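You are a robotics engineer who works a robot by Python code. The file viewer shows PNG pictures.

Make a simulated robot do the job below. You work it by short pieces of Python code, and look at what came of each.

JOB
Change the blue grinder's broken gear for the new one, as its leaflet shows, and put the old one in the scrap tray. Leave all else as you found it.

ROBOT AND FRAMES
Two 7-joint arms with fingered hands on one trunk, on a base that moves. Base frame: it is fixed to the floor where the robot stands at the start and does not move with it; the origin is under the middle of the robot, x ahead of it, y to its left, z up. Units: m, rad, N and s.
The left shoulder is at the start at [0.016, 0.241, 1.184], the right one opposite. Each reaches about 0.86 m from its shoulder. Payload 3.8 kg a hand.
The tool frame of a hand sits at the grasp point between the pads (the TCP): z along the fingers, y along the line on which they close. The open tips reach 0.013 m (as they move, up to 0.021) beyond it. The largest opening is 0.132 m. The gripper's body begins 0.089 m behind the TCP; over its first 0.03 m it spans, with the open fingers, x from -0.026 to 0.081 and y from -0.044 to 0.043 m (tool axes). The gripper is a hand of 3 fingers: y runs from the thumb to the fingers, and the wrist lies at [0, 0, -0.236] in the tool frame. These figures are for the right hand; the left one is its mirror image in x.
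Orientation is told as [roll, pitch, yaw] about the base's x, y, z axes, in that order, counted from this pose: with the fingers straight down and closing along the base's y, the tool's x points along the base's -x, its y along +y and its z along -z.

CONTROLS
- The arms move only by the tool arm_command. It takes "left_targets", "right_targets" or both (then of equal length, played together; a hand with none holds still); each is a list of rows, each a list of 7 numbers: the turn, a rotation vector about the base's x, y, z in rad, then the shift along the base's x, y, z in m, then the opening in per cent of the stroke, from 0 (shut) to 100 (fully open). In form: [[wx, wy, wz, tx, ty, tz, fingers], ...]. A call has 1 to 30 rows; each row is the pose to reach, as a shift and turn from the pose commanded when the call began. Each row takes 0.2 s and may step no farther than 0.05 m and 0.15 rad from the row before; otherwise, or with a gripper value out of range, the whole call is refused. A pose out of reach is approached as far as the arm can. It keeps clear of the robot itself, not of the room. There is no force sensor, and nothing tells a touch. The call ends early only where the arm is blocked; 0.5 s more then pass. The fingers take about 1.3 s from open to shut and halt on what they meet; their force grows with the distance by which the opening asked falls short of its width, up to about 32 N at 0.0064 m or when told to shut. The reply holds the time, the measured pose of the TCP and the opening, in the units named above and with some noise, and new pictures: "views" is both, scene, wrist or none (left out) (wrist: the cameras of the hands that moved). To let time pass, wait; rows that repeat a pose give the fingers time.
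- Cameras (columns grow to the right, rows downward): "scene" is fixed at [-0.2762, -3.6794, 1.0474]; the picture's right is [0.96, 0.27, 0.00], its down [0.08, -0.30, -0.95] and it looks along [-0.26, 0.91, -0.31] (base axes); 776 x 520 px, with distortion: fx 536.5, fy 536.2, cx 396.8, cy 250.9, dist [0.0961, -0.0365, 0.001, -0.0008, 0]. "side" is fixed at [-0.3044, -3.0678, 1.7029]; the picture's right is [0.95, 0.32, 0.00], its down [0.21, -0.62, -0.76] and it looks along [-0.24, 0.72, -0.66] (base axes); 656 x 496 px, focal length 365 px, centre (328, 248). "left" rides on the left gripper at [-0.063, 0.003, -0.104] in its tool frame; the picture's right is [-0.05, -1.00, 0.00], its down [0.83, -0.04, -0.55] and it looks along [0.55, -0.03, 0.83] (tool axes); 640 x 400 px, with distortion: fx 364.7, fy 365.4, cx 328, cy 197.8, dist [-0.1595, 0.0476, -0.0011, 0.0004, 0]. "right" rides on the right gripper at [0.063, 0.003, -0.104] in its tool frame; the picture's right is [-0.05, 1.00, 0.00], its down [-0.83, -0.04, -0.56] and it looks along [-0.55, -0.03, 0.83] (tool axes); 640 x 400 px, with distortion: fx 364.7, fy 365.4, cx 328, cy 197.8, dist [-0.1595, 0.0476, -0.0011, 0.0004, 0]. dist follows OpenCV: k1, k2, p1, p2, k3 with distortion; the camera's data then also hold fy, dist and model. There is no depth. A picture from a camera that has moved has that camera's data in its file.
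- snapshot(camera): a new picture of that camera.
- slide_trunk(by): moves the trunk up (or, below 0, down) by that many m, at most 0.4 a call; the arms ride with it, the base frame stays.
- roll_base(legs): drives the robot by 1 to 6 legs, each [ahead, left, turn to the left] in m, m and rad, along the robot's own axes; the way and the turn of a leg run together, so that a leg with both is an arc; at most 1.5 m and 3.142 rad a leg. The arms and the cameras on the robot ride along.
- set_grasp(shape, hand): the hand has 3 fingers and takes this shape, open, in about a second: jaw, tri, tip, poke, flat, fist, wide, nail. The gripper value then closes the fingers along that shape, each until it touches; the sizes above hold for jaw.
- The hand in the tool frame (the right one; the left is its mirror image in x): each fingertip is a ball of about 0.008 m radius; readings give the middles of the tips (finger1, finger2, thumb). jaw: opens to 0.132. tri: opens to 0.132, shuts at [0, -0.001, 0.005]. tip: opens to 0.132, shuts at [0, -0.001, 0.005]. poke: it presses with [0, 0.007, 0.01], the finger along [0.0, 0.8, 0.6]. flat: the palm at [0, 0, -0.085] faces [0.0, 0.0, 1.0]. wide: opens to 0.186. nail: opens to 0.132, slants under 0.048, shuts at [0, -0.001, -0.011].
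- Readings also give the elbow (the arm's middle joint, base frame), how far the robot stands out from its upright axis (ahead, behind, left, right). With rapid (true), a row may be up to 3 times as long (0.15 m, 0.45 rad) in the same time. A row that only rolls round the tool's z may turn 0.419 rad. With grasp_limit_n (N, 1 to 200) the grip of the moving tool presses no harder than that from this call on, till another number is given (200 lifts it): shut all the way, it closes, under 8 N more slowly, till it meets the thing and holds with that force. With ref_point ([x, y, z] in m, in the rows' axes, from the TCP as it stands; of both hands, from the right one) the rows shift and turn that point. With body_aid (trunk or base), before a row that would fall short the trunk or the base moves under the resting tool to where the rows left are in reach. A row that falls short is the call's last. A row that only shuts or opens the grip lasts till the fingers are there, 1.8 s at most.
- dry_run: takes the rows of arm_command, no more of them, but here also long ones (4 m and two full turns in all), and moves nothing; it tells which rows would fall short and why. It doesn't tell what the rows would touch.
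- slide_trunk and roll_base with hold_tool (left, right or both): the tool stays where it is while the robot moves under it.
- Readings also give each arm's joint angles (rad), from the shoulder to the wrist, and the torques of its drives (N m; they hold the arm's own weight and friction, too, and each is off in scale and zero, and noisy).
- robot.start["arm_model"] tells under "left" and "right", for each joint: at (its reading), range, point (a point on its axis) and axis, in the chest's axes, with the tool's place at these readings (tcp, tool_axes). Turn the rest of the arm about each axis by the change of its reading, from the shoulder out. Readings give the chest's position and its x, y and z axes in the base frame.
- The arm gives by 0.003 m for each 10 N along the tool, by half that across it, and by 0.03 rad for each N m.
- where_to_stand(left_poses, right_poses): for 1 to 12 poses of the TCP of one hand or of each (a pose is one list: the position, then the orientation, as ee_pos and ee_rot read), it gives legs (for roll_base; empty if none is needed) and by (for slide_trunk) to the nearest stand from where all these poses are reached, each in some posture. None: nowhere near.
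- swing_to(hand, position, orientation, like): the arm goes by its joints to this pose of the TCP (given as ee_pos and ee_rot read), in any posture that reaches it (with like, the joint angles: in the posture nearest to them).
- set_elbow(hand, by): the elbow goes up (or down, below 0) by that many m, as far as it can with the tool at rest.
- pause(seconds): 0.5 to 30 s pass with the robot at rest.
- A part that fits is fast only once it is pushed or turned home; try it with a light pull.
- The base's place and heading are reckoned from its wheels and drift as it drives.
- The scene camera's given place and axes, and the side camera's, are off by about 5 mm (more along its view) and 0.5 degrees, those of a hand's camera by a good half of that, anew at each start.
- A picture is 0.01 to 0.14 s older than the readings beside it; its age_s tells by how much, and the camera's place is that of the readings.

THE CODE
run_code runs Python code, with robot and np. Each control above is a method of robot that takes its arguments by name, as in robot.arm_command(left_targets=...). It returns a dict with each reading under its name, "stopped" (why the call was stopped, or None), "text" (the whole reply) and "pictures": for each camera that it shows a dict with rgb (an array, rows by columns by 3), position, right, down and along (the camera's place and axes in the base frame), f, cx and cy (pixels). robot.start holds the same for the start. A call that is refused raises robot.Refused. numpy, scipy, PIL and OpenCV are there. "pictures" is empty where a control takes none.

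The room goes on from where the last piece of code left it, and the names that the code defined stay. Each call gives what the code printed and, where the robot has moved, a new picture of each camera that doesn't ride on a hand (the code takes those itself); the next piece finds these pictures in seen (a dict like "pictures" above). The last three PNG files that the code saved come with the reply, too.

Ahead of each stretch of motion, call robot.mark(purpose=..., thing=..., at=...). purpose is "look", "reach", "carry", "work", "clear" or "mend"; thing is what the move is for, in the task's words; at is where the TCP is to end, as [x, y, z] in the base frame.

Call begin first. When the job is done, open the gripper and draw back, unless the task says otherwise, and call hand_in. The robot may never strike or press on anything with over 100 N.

Request:
begin()

```text
The code runs in /workdir/runs/start0.
time: 0.0
left_ee_pos: [0.4075, 0.4516, 0.9261]
left_ee_rot: [-0.001, 0.0, 0.0]
left_width: 0.132
left_shape: jaw
left_fingertips: [[-0.0129, 0.0739, 0.0053], [0.0122, 0.074, 0.0052], [-0.0004, -0.075, 0.0043]]
left_joint angles: [0.717, 1.485, -0.6, 1.742, -1.604, 1.538, -1.15]
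left_joint torques: [9.28, 13.09, 8.84, 0.04, 0.08, -0.01, -0.18]
left_elbow: [0.1227, 0.5466, 1.1732]
right_ee_pos: [0.3653, 0.0587, 0.8954]
right_ee_rot: [0.001, -0.001, 0.001]
right_width: 0.1319
right_shape: jaw
right_fingertips: [[0.0125, 0.0735, 0.0042], [-0.0122, 0.0739, 0.0045], [0.0001, -0.0751, 0.0038]]
right_joint angles: [1.536, 0.389, -1.337, 1.682, 1.436, -1.508, 0.026]
right_joint torques: [15.71, 3.47, 6.55, 0.66, 0.0, -0.02, 0.01]
right_elbow: [0.3432, -0.2372, 1.1557]
trunk travel left (down, up): [-0.482, 0.0]
robot x, y, heading: [0.0011, 0.0014, -0.001]
stands out: [0.495, 0.28, 0.61, 0.317]
chest position: [-0.0183, 0.0006, 1.1835]
chest axes: [[0.9927, 0.0, -0.121], [0.0, 1.0, 0.0], [0.121, 0.0, 0.9927]]
at 0 s; pictures: scene, side
```

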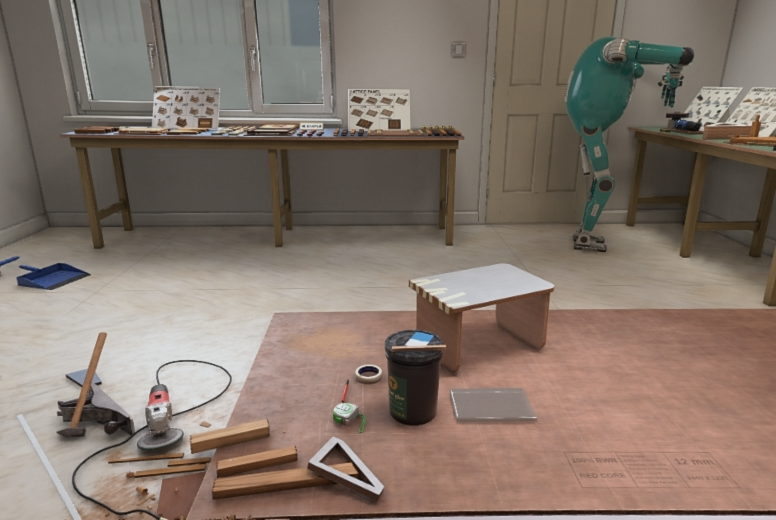

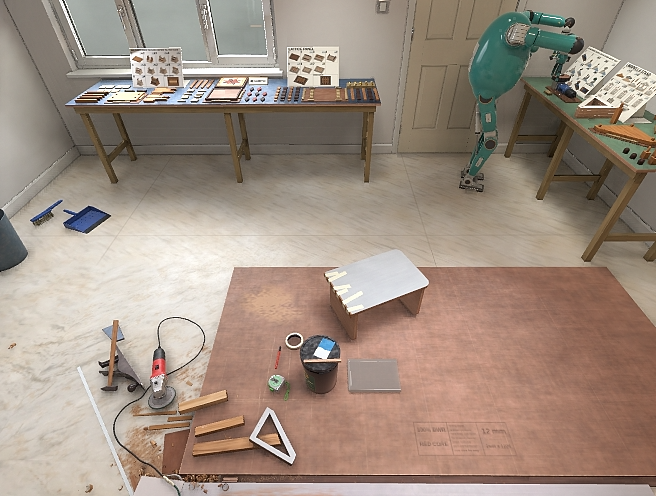

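```python
from PIL import Image
import cv2, json
print(robot.start.keys())
for c in ['left','right']:
    r=robot.snapshot(camera=c)
    p=r['pictures'][c]
    print({k:v for k,v in p.items() if k!='rgb'})
    Image.fromarray(p['rgb']).resize((1280,800),Image.LANCZOS).save(f'{c}0.png')
print(robot.start['arm_model'])
p=robot.start['pictures']['side']['rgb']
Image.fromarray(p[0:200,496:656]).resize((960,1200),Image.LANCZOS).save('side0.png')
```

```text
dict_keys(['stopped', 'text', 'time', 'left_ee_pos', 'left_ee_rot', 'left_width', 'left_shape', 'left_fingertips', 'left_joint angles', 'left_joint torques', 'left_elbow', 'right_ee_pos', 'right_ee_rot', 'right_width', 'right_shape', 'right_fingertips', 'right_joint angles', 'right_joint torques', 'right_elbow', 'trunk travel left (down, up)', 'robot x, y, heading', 'stands out', 'chest position', 'chest axes', 'pictures', 'arm_model'])
{'position': array([0.4693, 0.4561, 1.031 ]), 'right': array([ 5.210e-02, -9.986e-01, -6.000e-04]), 'down': array([-0.8308, -0.0437,  0.5549]), 'along': array([-0.5541, -0.0284, -0.8319]), 'f': 364.7, 'cx': 328.0, 'cy': 197.8, 'fy': 365.4, 'dist': array([-0.1595,  0.0476, -0.0011,  0.0004,  0.    ]), 'model': 'radial', 'age_s': 0.034}
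{'position': array([0.3035, 0.0626, 0.9987]), 'right': array([ 5.130e-02,  9.987e-01, -5.000e-04]), 'down': array([ 0.8302, -0.0424,  0.5559]), 'along': array([ 0.5551, -0.0289, -0.8312]), 'f': 364.7, 'cx': 328.0, 'cy': 197.8, 'fy': 365.4, 'dist': array([-0.1595,  0.0476, -0.0011,  0.0004,  0.    ]), 'model': 'radial', 'age_s': 0.049}
{'left': {'at': [0.7182, 1.4844, -0.60092, 1.74166, -1.60448, 1.53711, -1.14965], 'range': [[-1.15192, 2.96706], [-0.40143, 2.56563], [-2.56563, 2.56563], [0.03491, 2.51327], [-2.86234, 2.86234], [-2.00713, 2.00713], [-3.00197, 3.00197]], 'point': [[0.02, 0.1739, 0.0], [0.0334, 0.2414, 0.0048], [0.0574, 0.3351, 0.0051], [0.1419, 0.5464, 0.008], [0.2406, 0.5345, 0.0158], [0.4247, 0.4519, 0.0315], [0.4314, 0.4519, -0.0231]], 'axis': [[0.0, -0.9553, -0.2955], [0.753, -0.1945, 0.6286], [-0.248, -0.9688, -0.0026], [0.077, -0.017, -0.9969], [-0.9095, 0.4085, -0.0773], [0.4057, 0.9127, 0.0496], [-0.1213, 0.0, 0.9926]], 'slides': [False, False, False, False, False, False, False], 'tcp': [0.4534, 0.4519, -0.2031], 'tool_axes': [[-0.9926, 0.0, -0.1213], [0.0, 1.0, 0.0], [0.1213, 0.0, -0.9926]]}, 'right': {'at': [1.53659, 0.38868, -1.33622, 1.6825, 1.43553, -1.50744, 0.02583], 'range': [[-1.15192, 2.96706], [-0.40143, 2.56563], [-2.56563, 2.56563], [0.03491, 2.51327], [-2.86234, 2.86234], [-2.00713, 2.00713], [-3.00197, 3.00197]], 'point': [[0.02, -0.1739, 0.0], [0.0404, -0.2371, 0.0188], [0.1367, -0.2462, 0.0182], [0.3641, -0.2382, 0.0148], [0.392, -0.1427, 0.0081], [0.3885, 0.0592, -0.0053], [0.3951, 0.0592, -0.0599]], 'axis': [[0.0, -0.9553, 0.2955], [-0.0341, -0.2953, -0.9548], [0.9955, -0.0947, -0.0063], [0.0126, 0.0663, 0.9977], [-0.0176, 0.9977, -0.0661], [0.9923, 0.0255, 0.1209], [0.1209, -0.0002, -0.9927]], 'slides': [False, False, False, False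, False, False, False], 'tcp': [0.417, 0.0591, -0.2399], 'tool_axes': [[-0.9927, 0.0003, -0.1209], [0.0004, 1.0, -0.0002], [0.1209, -0.0002, -0.9927]]}}
at 0 s; pictures: left0.png, right0.png, side0.png
```

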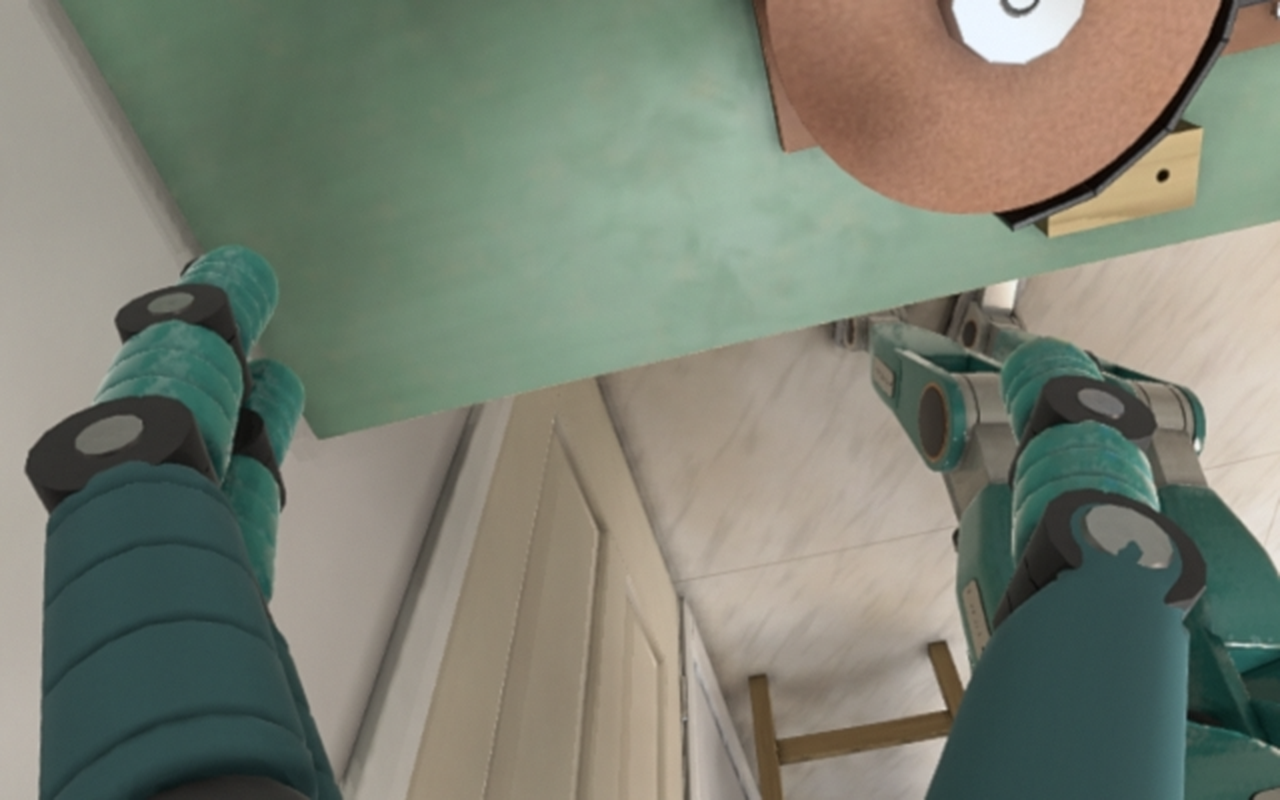

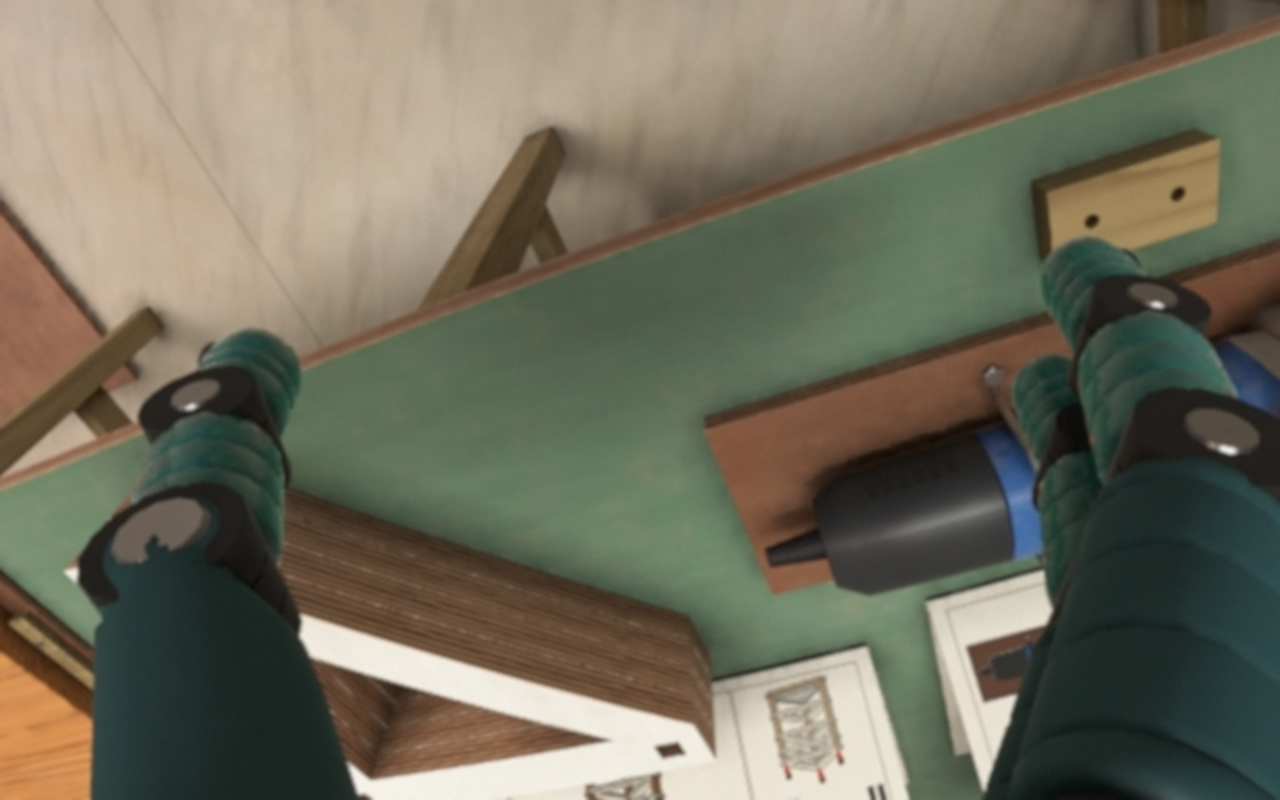

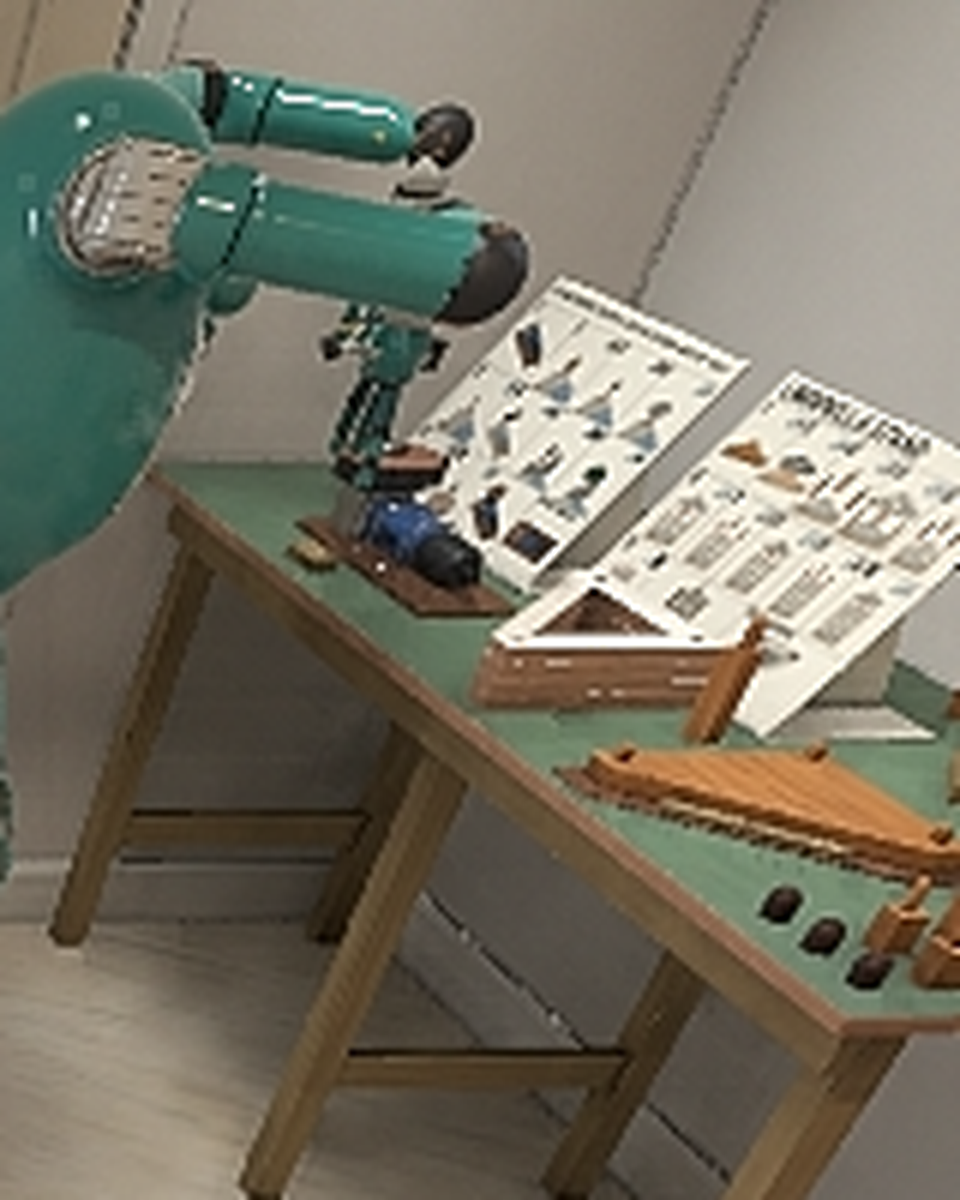

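```python
from scipy.spatial.transform import Rotation as Rot
import pickle, os
def K_of(p): return np.array([[p['f'],0,p['cx']],[0,p.get('fy',p['f']),p['cy']],[0,0,1.]])
def D_of(p): return np.array(p.get('dist',[0,0,0,0,0]),float)
def Rc(p): return np.stack([p['right'],p['down'],p['along']],1)
def ray(p,uv):
    n=cv2.undistortPointsIter(np.array([[uv]],float),K_of(p),D_of(p),None,None,(cv2.TERM_CRITERIA_COUNT|cv2.TERM_CRITERIA_EPS,50,1e-9))[0,0]
    d=Rc(p)@np.array([n[0],n[1],1.]); return np.array(p['position'],float),d/np.linalg.norm(d)
def onz(p,uv,z):
    o,d=ray(p,uv); return o+d*(z-o[2])/d[2]
def proj(p,X):
    X=np.atleast_2d(np.array(X,float)); Xc=(X-p['position'])@Rc(p)
    return cv2.projectPoints(Xc,np.zeros(3),np.zeros(3),K_of(p),D_of(p))[0][:,0]
def tri(obs):
    A=np.zeros((3,3));b=np.zeros(3)
    for p,uv in obs:
        o,d=ray(p,uv); M=np.eye(3)-np.outer(d,d); A+=M;b+=M@o
    X=np.linalg.solve(A,b)
    return X,[np.round(proj(p,X)[0]-np.array(uv),1) for p,uv in obs]
PICS={}
def snap(c,name,save=True,scale=2,rot=False):
    p=robot.snapshot(camera=c)['pictures'][c]; PICS[name]=p
    if save:
        im=Image.fromarray(p['rgb']); im=im.resize((im.width*scale,im.height*scale),Image.LANCZOS)
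        if rot: im=im.rotate(180)
        im.save(name+'.png')
    return p
def crop(p,box,scale,name,rot=0):
    rgb=p['rgb'] if isinstance(p,dict) else p
    im=Image.fromarray(rgb).crop(box); im=im.resize((int(im.width*scale),int(im.height*scale)),Image.BICUBIC)
    if rot: im=im.rotate(rot,expand=True)
    im.save(name+'.png')
L0=snap('left','L0',False);R0=snap('right','R0',False)
S0=snap('side','S0',False);C0=snap('scene','C0',False)
print(tri([(L0,(581,88)),(R0,(546,110))]))
print(tri([(L0,(600,63)),(R0,(521,130))]))
print(tri([(L0,(598,103)),(R0,(522,95))]))
crop(C0,(616,60,776,200),7,'c0')
crop(S0,(536,30,656,130),9,'s0')
```

```text
(array([0.40165249, 0.23055108, 0.7363191 ]), [array([ 2.6, -2.9]), array([ 2.2, -3.6])])
(array([0.42236474, 0.21649892, 0.72942953]), [array([ 2., -2.]), array([ 1.3, -2.4])])
(array([0.38973312, 0.2076462 , 0.73580803]), [array([ 2.4, -2.5]), array([ 2. , -3.4])])
at 0 s; pictures: c0.png, s0.png
```

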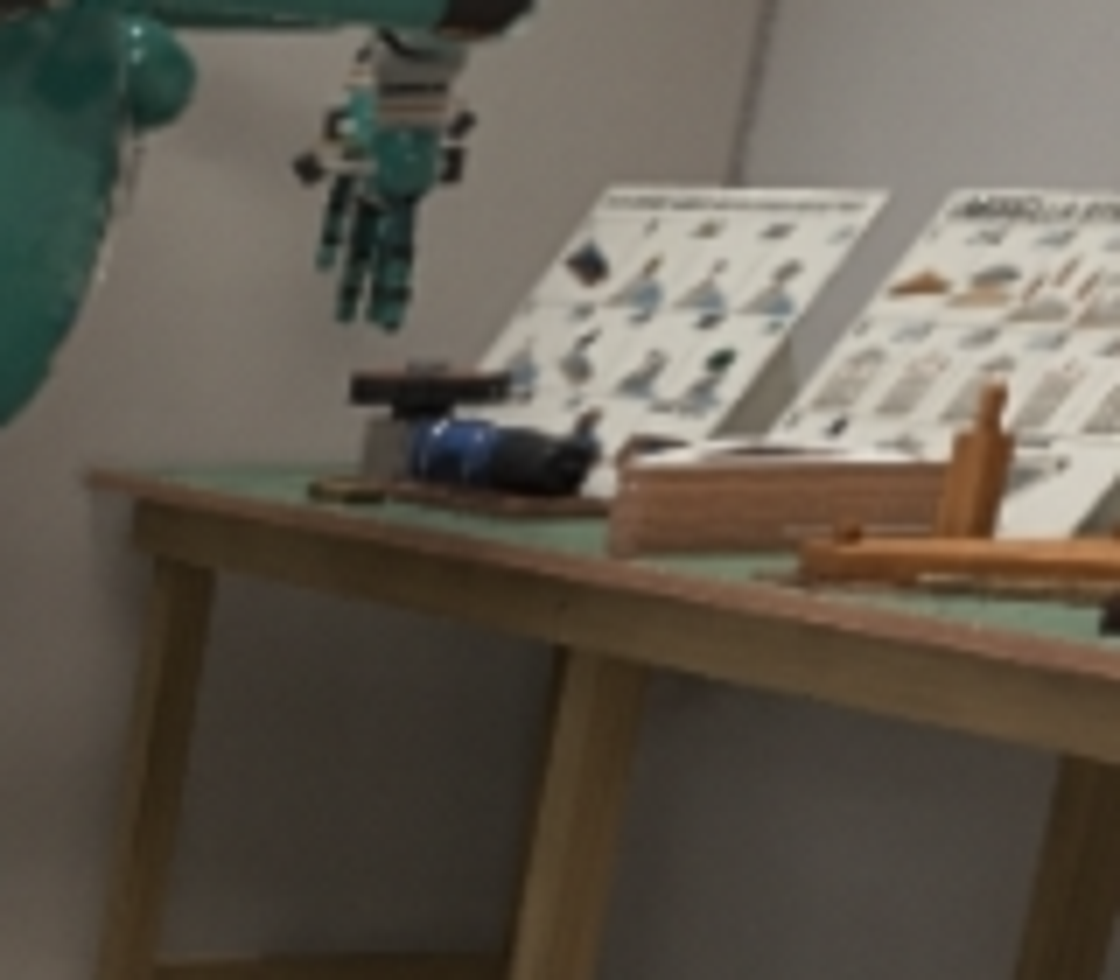

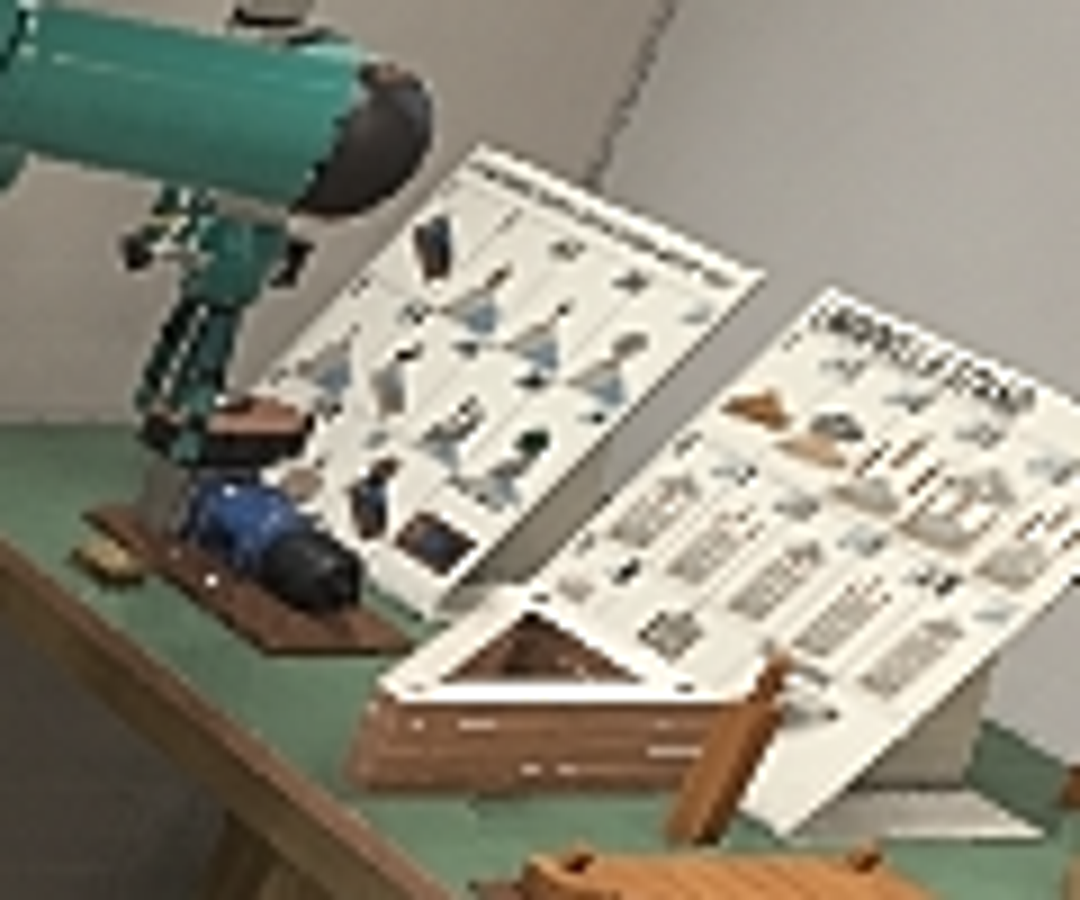

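```python
np.set_printoptions(precision=4,suppress=True,linewidth=160)
print('TL',tri([(S0,(588.6,45.6)),(C0,(702.6,86.4))]))
print('TR',tri([(S0,(620.5,59.7)),(C0,(742.6,86.9))]))
print('BR',tri([(S0,(583.8,98.2)),(R0,(462,300))]))
z=0.72
for n,uv in dict(edge1=(0,240),edge2=(320,114),edge3=(639,14),boardA=(352,215),boardB=(387,296),leafBR=(462,300),leaf2BL=(433,323),tri1=(357,340),cord=(385,278)).items(): print(n,onz(R0,uv,z))
for n,uv in dict(corner=(160,219),edge=(639,111),end=(30,0),board=(392,76),disc=(508,0)).items(): print(n,onz(L0,uv,z))
print(onz(L0,(510,0),0.83),onz(L0,(485,106),0.82))
```

```text
TL (array([0.7399, 1.0853, 0.9422]), [array([-0.5,  0.1]), array([ 0.5, -0.1])])
TR (array([0.8716, 0.6059, 0.9477]), [array([-1.2,  0.2]), array([ 1.3, -0.3])])
BR (array([0.6227, 0.1926, 0.752 ]), [array([-1.7,  1.2]), array([ 1.7, 11.4])])
edge1 [ 0.5289 -0.3243  0.72  ]
edge2 [0.4087 0.0506 0.72  ]
edge3 [0.3349 0.2969 0.72  ]
boardA [0.5104 0.0747 0.72  ]
boardB [0.6278 0.1133 0.72  ]
leafBR [0.6425 0.2034 0.72  ]
leaf2BL [0.6834 0.1738 0.72  ]
tri1 [0.7113 0.0789 0.72  ]
cord [0.5979 0.1097 0.72  ]
corner [0.2241 0.6298 0.72  ]
edge [0.3793 0.1473 0.72  ]
end [0.4453 0.7028 0.72  ]
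board [0.3895 0.3974 0.72  ]
disc [0.4591 0.3116 0.72  ]
[0.4629 0.3616 0.83  ] [0.4015 0.3559 0.82  ]
at 0 s; pictures: none, as the robot has not moved
```

```python
crop(S0,(60,40,230,125),8,'a')
crop(S0,(220,40,390,125),8,'b')
crop(S0,(556,60,656,190),9,'c')
```

```text
at 0 s; pictures: a.png, b.png, c.png
```

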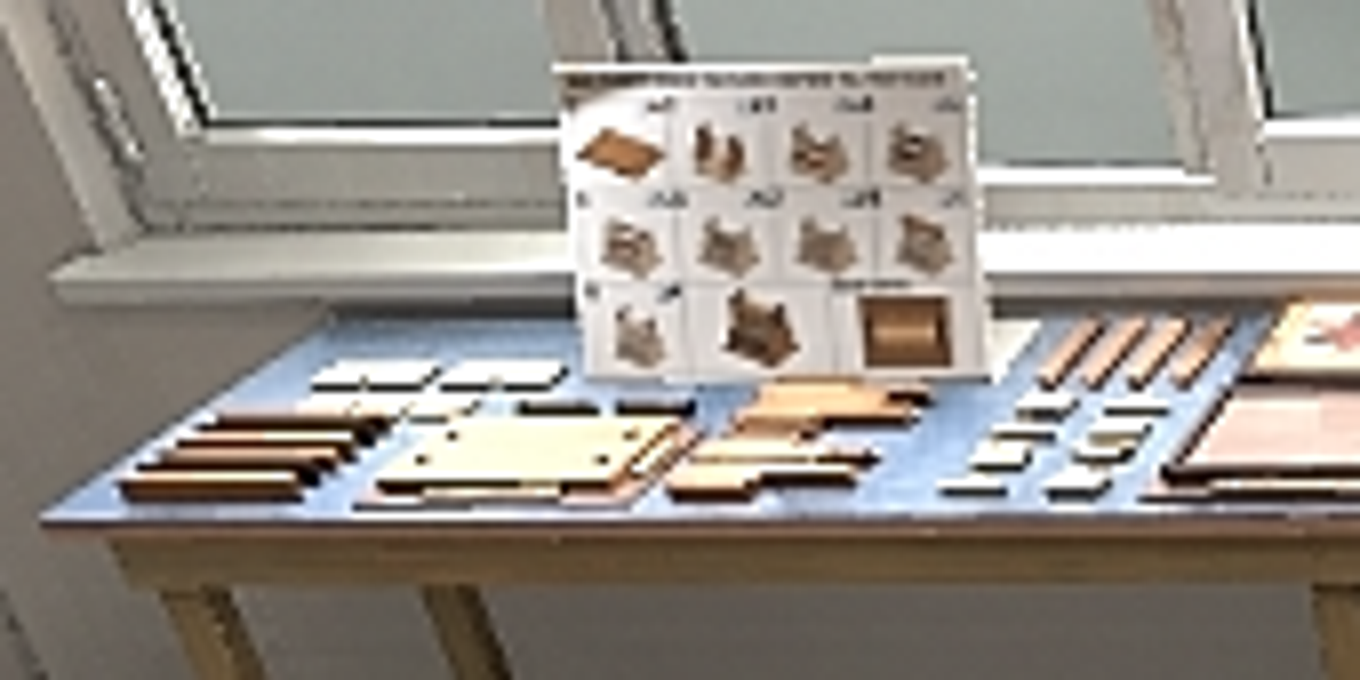

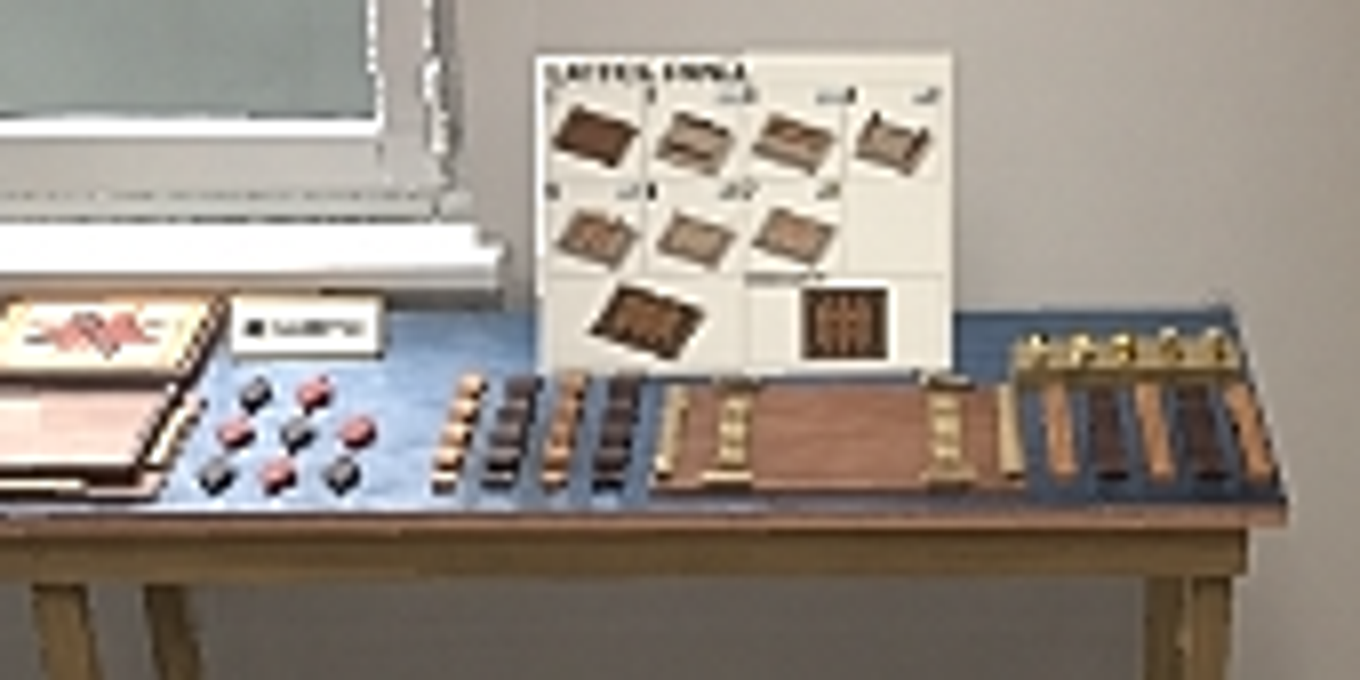

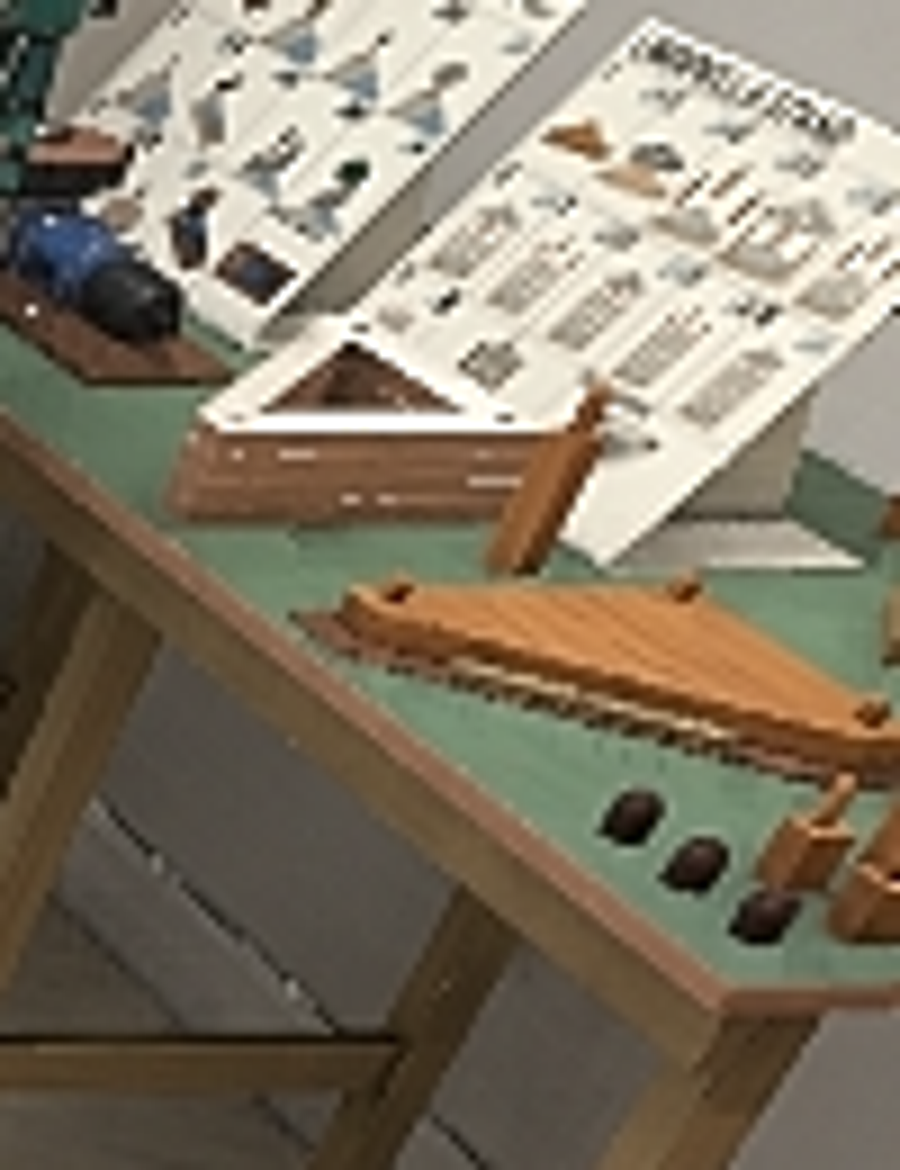

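```python
R00=np.diag([-1.,1,-1])
def Rrpy(rpy): return Rot.from_euler('xyz',rpy).as_matrix()@R00
def rpyR(R): return Rot.from_matrix(R@R00).as_euler('xyz')
def onplane(p,uv,P,n):
    o,d=ray(p,uv); return o+d*((np.array(P)-o)@n)/(d@n)
a=np.radians(17.3); F=np.array([np.cos(a),np.sin(a),0]); Lf=np.array([-np.sin(a),np.cos(a),0])
BR=np.array([0.6425,0.2034,0.72])
TR=onplane(S0,(620.5,59.7),BR,Lf); TR2=onplane(C0,(742.6,86.9),BR,Lf);print(TR,TR2)
print(onplane(S0,(588.6,45.6),TR,F),onplane(C0,(702.6,86.4),TR2,F))
ST=dict(robot.start)
CMD={h:[np.array(ST[h+'_ee_pos'],float),Rrpy(ST[h+'_ee_rot']),100.] for h in ['left','right']}
def sync(r,h):
    CMD[h][0]=np.array(r[h+'_ee_pos'],float); CMD[h][1]=Rrpy(r[h+'_ee_rot'])
def mkrows(h,wps,step=0.04,rstep=0.13,nmin=None):
    # wps: list of (pos,R,grip[,n]); returns rows and absolute poses
    p0,Rz,g0=CMD[h]; rows=[];ab=[]; pp,RR,gg=p0,Rz,g0
    for w in wps:
        p=pp if w[0] is None else np.array(w[0],float); R=RR if w[1] is None else w[1]; g=gg if w[2] is None else w[2]
        rv=Rot.from_matrix(R@RR.T).as_rotvec()
        n=max(1,int(np.ceil(np.linalg.norm(p-pp)/step-1e-6)),int(np.ceil(np.linalg.norm(rv)/rstep-1e-6)))
        if len(w)>3 and w[3]: n=max(w[3],int(np.ceil(np.linalg.norm(p-pp)/0.049)),int(np.ceil(np.linalg.norm(rv)/0.148)))
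        for i in range(1,n+1):
            t=i/n; pi=pp+(p-pp)*t; Ri=Rot.from_rotvec(rv*t).as_matrix()@RR; gi=gg+(g-gg)*t
            ab.append((pi,Ri,gi))
        pp,RR,gg=p,R,g
    return ab
def rel(h,ab):
    p0,Rz,g0=CMD[h]
    return [list(map(float,list(Rot.from_matrix(R@Rz.T).as_rotvec())+list(p-p0)+[min(100,max(0,g))])) for p,R,g in ab]
def dry(h,wps):
    ab=mkrows(h,wps,step=0.1,rstep=0.3)
    r=robot.dry_run(**{h+'_targets':rel(h,ab)}); print(r['text']); return r
def camat(h,p,R):
    c=np.array([-0.063 if h=='left' else 0.063,0.003,-0.104]); al=np.array([0.55 if h=='left' else -0.55,-0.03,0.83])
    return p+R@c, R@al
Rv=Rrpy([0,-np.radians(72),a])
pv=np.array([0.53,0.40,1.03])
print(camat('left',pv,Rv))
dry('left',[(pv,Rv,100)]);
```

```text
[0.761  0.2403 1.0244] [0.7677 0.2424 0.9543]
[0.6335 0.6498 1.0226] [0.6426 0.644  0.9512]
(array([0.4533, 0.3792, 1.1221]), array([ 0.6003,  0.1556, -0.7796]))
left hand would fall short: row 5 (row 5: joint 5 at its end (1 is at the shoulder); short by 0.019 m and 0.14 rad; another posture of the arm reaches the last pose; with body_aid the robot looks for a place from which the rows are in reach)
left fingertips at the last pose, as now bent (base frame): [[0.516, 0.473, 1.041], [0.509, 0.471, 1.018], [0.556, 0.33, 1.03]]
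at 0 s; pictures: scene, side
```

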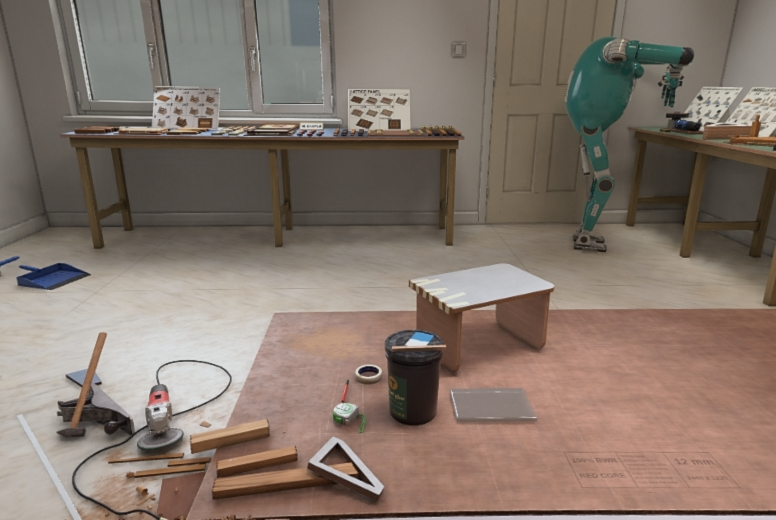

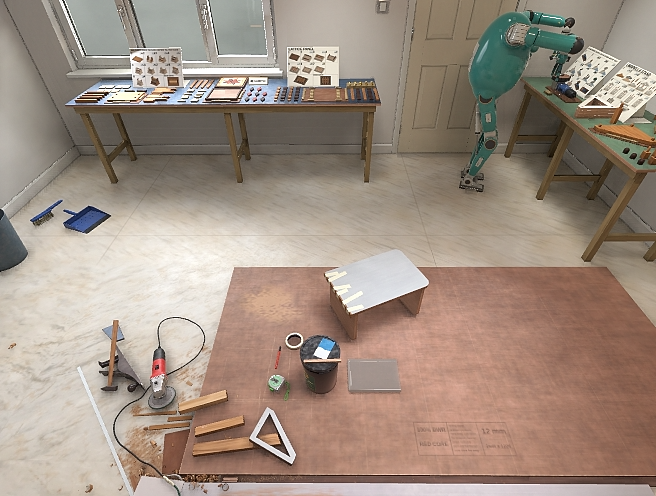

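```python
def Rz(t): return Rot.from_euler('z',t).as_matrix()
def Ry(t): return Rot.from_euler('y',t).as_matrix()
def Rx(t): return Rot.from_euler('x',t).as_matrix()
LAST={}
def play(left=None,right=None,views='none',quiet=False,**kw):
    # left/right: absolute pose lists
    abs_={h:ab for h,ab in (('left',left),('right',right)) if ab}
    n=max(len(v) for v in abs_.values())
    for h in abs_: abs_[h]=list(abs_[h])+[abs_[h][-1]]*(n-len(abs_[h]))
    for i in range(0,n,30):
        args={h+'_targets':rel(h,ab[i:i+30]) for h,ab in abs_.items()}
        if views!='none' and i+30>=n: args['views']=views
        r=robot.arm_command(**args,**kw)
        for h,ab in abs_.items():
            p,R,g=ab[min(i+29,n-1)]; CMD[h]=[np.array(p),R,g]
        LAST.clear(); LAST.update(r)
        if r['stopped']:
            print('STOPPED',r['stopped']); print(r['text'])
            for h in abs_: sync(r,h)
            break
    if not quiet:
        for h in abs_:
            e=np.array(r[h+'_ee_pos'])-CMD[h][0]; er=Rot.from_matrix(Rrpy(r[h+'_ee_rot'])@CMD[h][1].T).as_rotvec()
            print(h,'t',r['time'],'pos',np.array(r[h+'_ee_pos']),'rot',np.array(r[h+'_ee_rot']),'err mm',np.round(e*1000,1),'rerr',np.round(er,3),'w',r[h+'_width'],'\n  q',r[h+'_joint angles'],'\n  tau',r[h+'_joint torques'])
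    return r
def go(h,wps,step=0.04,rstep=0.13,**kw):
    return play(**{h:mkrows(h,wps,step,rstep)},**kw)
pv=np.array([0.484,0.371,0.99]); Rv=Rz(a)@Ry(-np.radians(16))@Rz(np.pi)@R00
p0=CMD['left'][0]
wps=[((p0+pv)/2,Rz(a/2)@Ry(-np.radians(8))@Rz(np.pi/2)@R00,100),(pv,Rv,100)]
print(camat('left',pv,Rv))
dry('left',wps);
```

```text
(array([0.3997, 0.3416, 1.0726]), array([ 0.7143,  0.2539, -0.6462]))
left hand would fall short: row 11, 12 (row 11: joint 7 at its end (1 is at the shoulder); short by 0.003 m and 0.925 rad; another posture of the arm reaches the last pose; with body_aid the robot looks for a place from which the rows are in reach)
left fingertips at the last pose, as now bent (base frame): [[0.496, 0.298, 0.983], [0.518, 0.304, 0.989], [0.463, 0.443, 0.987]]
at 0 s; pictures: scene, side
```

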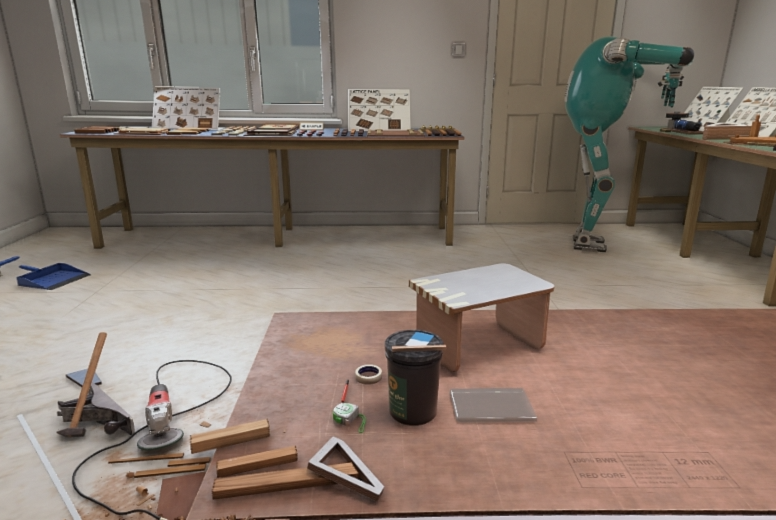

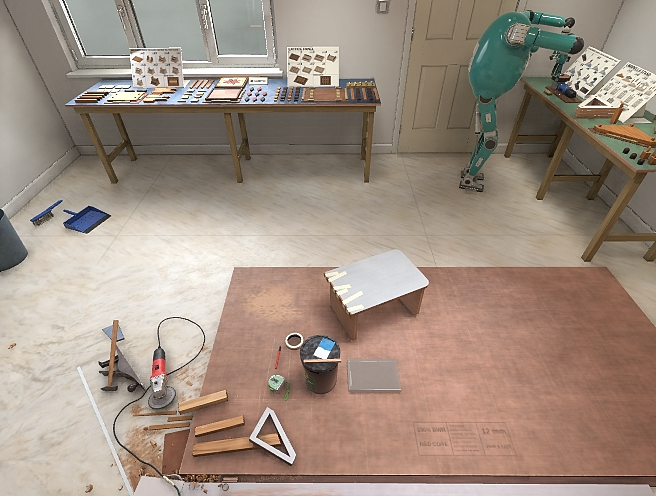

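```python
def rel(h,ab):
    p0,R0_,g0=CMD[h]; out=[]; prev=np.zeros(3)
    for p,R,g in ab:
        v=Rot.from_matrix(R@R0_.T).as_rotvec(); n=np.linalg.norm(v)
        if n>1e-6:
            v2=v/n*(n-2*np.pi)
            if np.linalg.norm(v2-prev)<np.linalg.norm(v-prev): v=v2
        prev=v
        out.append(list(map(float,list(v)+list(p-p0)+[min(100,max(0,g))])))
    return out
r=dry('left',wps)
print(r.keys())
if 'fall short' not in r['text']:
    robot.mark(purpose='look',thing="grinder's leaflet",at=list(pv))
    go('left',wps,rstep=0.14)
    snap('left','L1',rot=True)
```

```text
every row is in reach
left fingertips at the last pose, as now bent (base frame): [[0.496, 0.298, 0.983], [0.518, 0.304, 0.989], [0.463, 0.443, 0.987]]
dict_keys(['stopped', 'text', 'every row is in reach', 'left fingertips at the last pose, as now bent (base frame)', 'pictures'])
left t 5.7 pos [0.4835 0.3705 0.9912] rot [ 0.002  0.28  -2.836] err mm [-0.5 -0.5  1.2] rerr [-0.002 -0.001  0.003] w 0.132 
  q [0.892, 1.264, -0.503, 1.859, -1.894, 1.679, 2.538] 
  tau [10.92, 11.14, 8.79, 0.99, -0.01, -0.22, -0.21]
at 6 s; pictures: scene, side, L1.png
```

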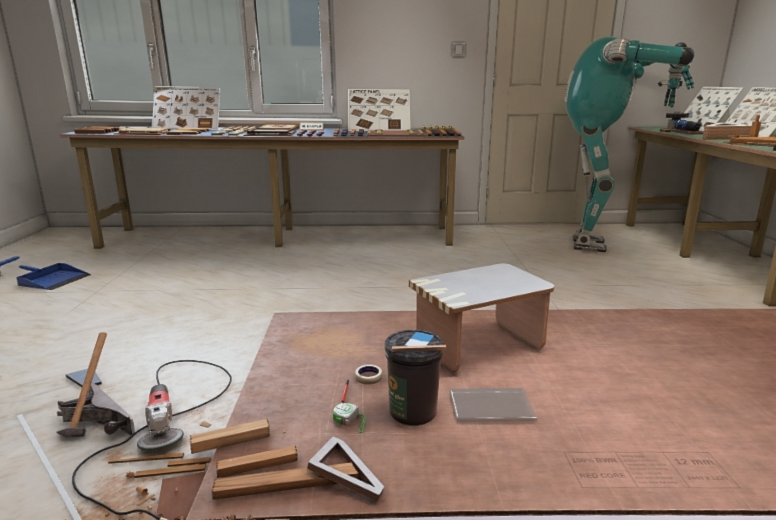

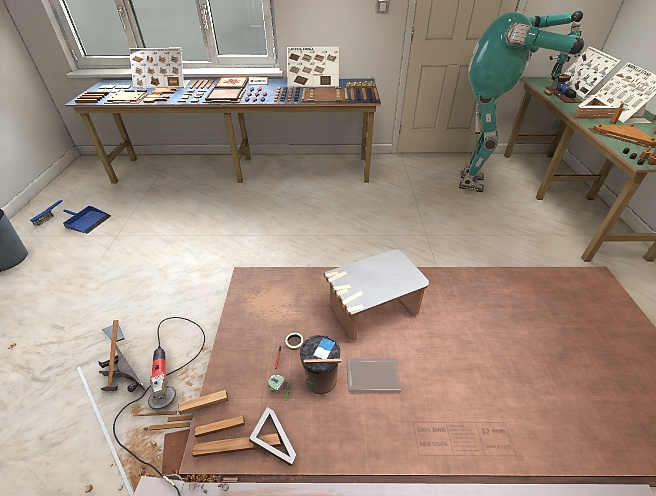

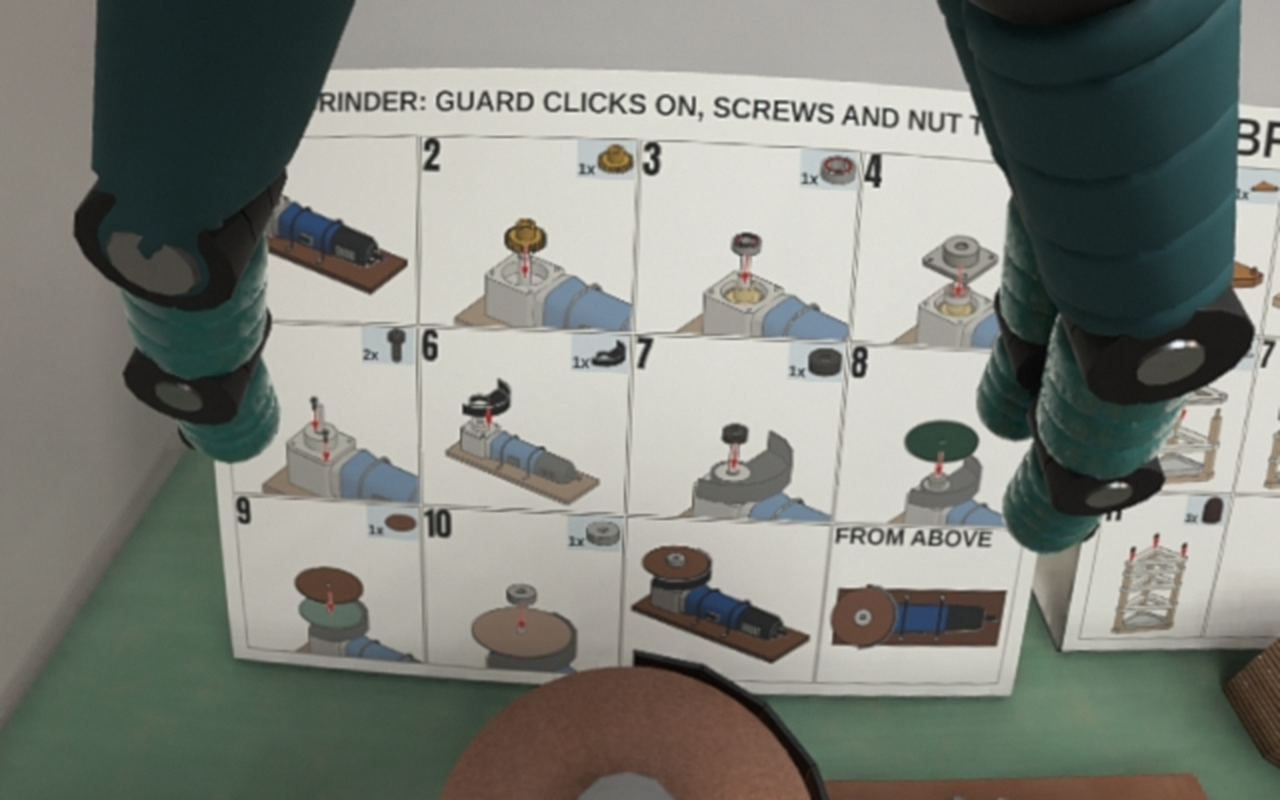

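```python
def avg(c,name,n=6):
    ps=[robot.snapshot(camera=c)['pictures'][c] for i in range(n)]
    p=dict(ps[0]); p['rgb']=np.clip(np.mean([q['rgb'].astype(float) for q in ps],0)+.5,0,255).astype(np.uint8)
    for k in ['position','right','down','along']: p[k]=np.mean([q[k] for q in ps],0)
    PICS[name]=p; return p
L1=avg('left','L1')
im=L1['rgb'][::-1,::-1].copy()
crop(im,(200,30,510,180),5,'a'); crop(im,(110,155,320,340),6,'b'); crop(im,(305,160,520,350),6,'c')
print(robot.snapshot(camera='left')['text'])
```

```text
taken
at 6 s; pictures: a.png, b.png, c.png
```

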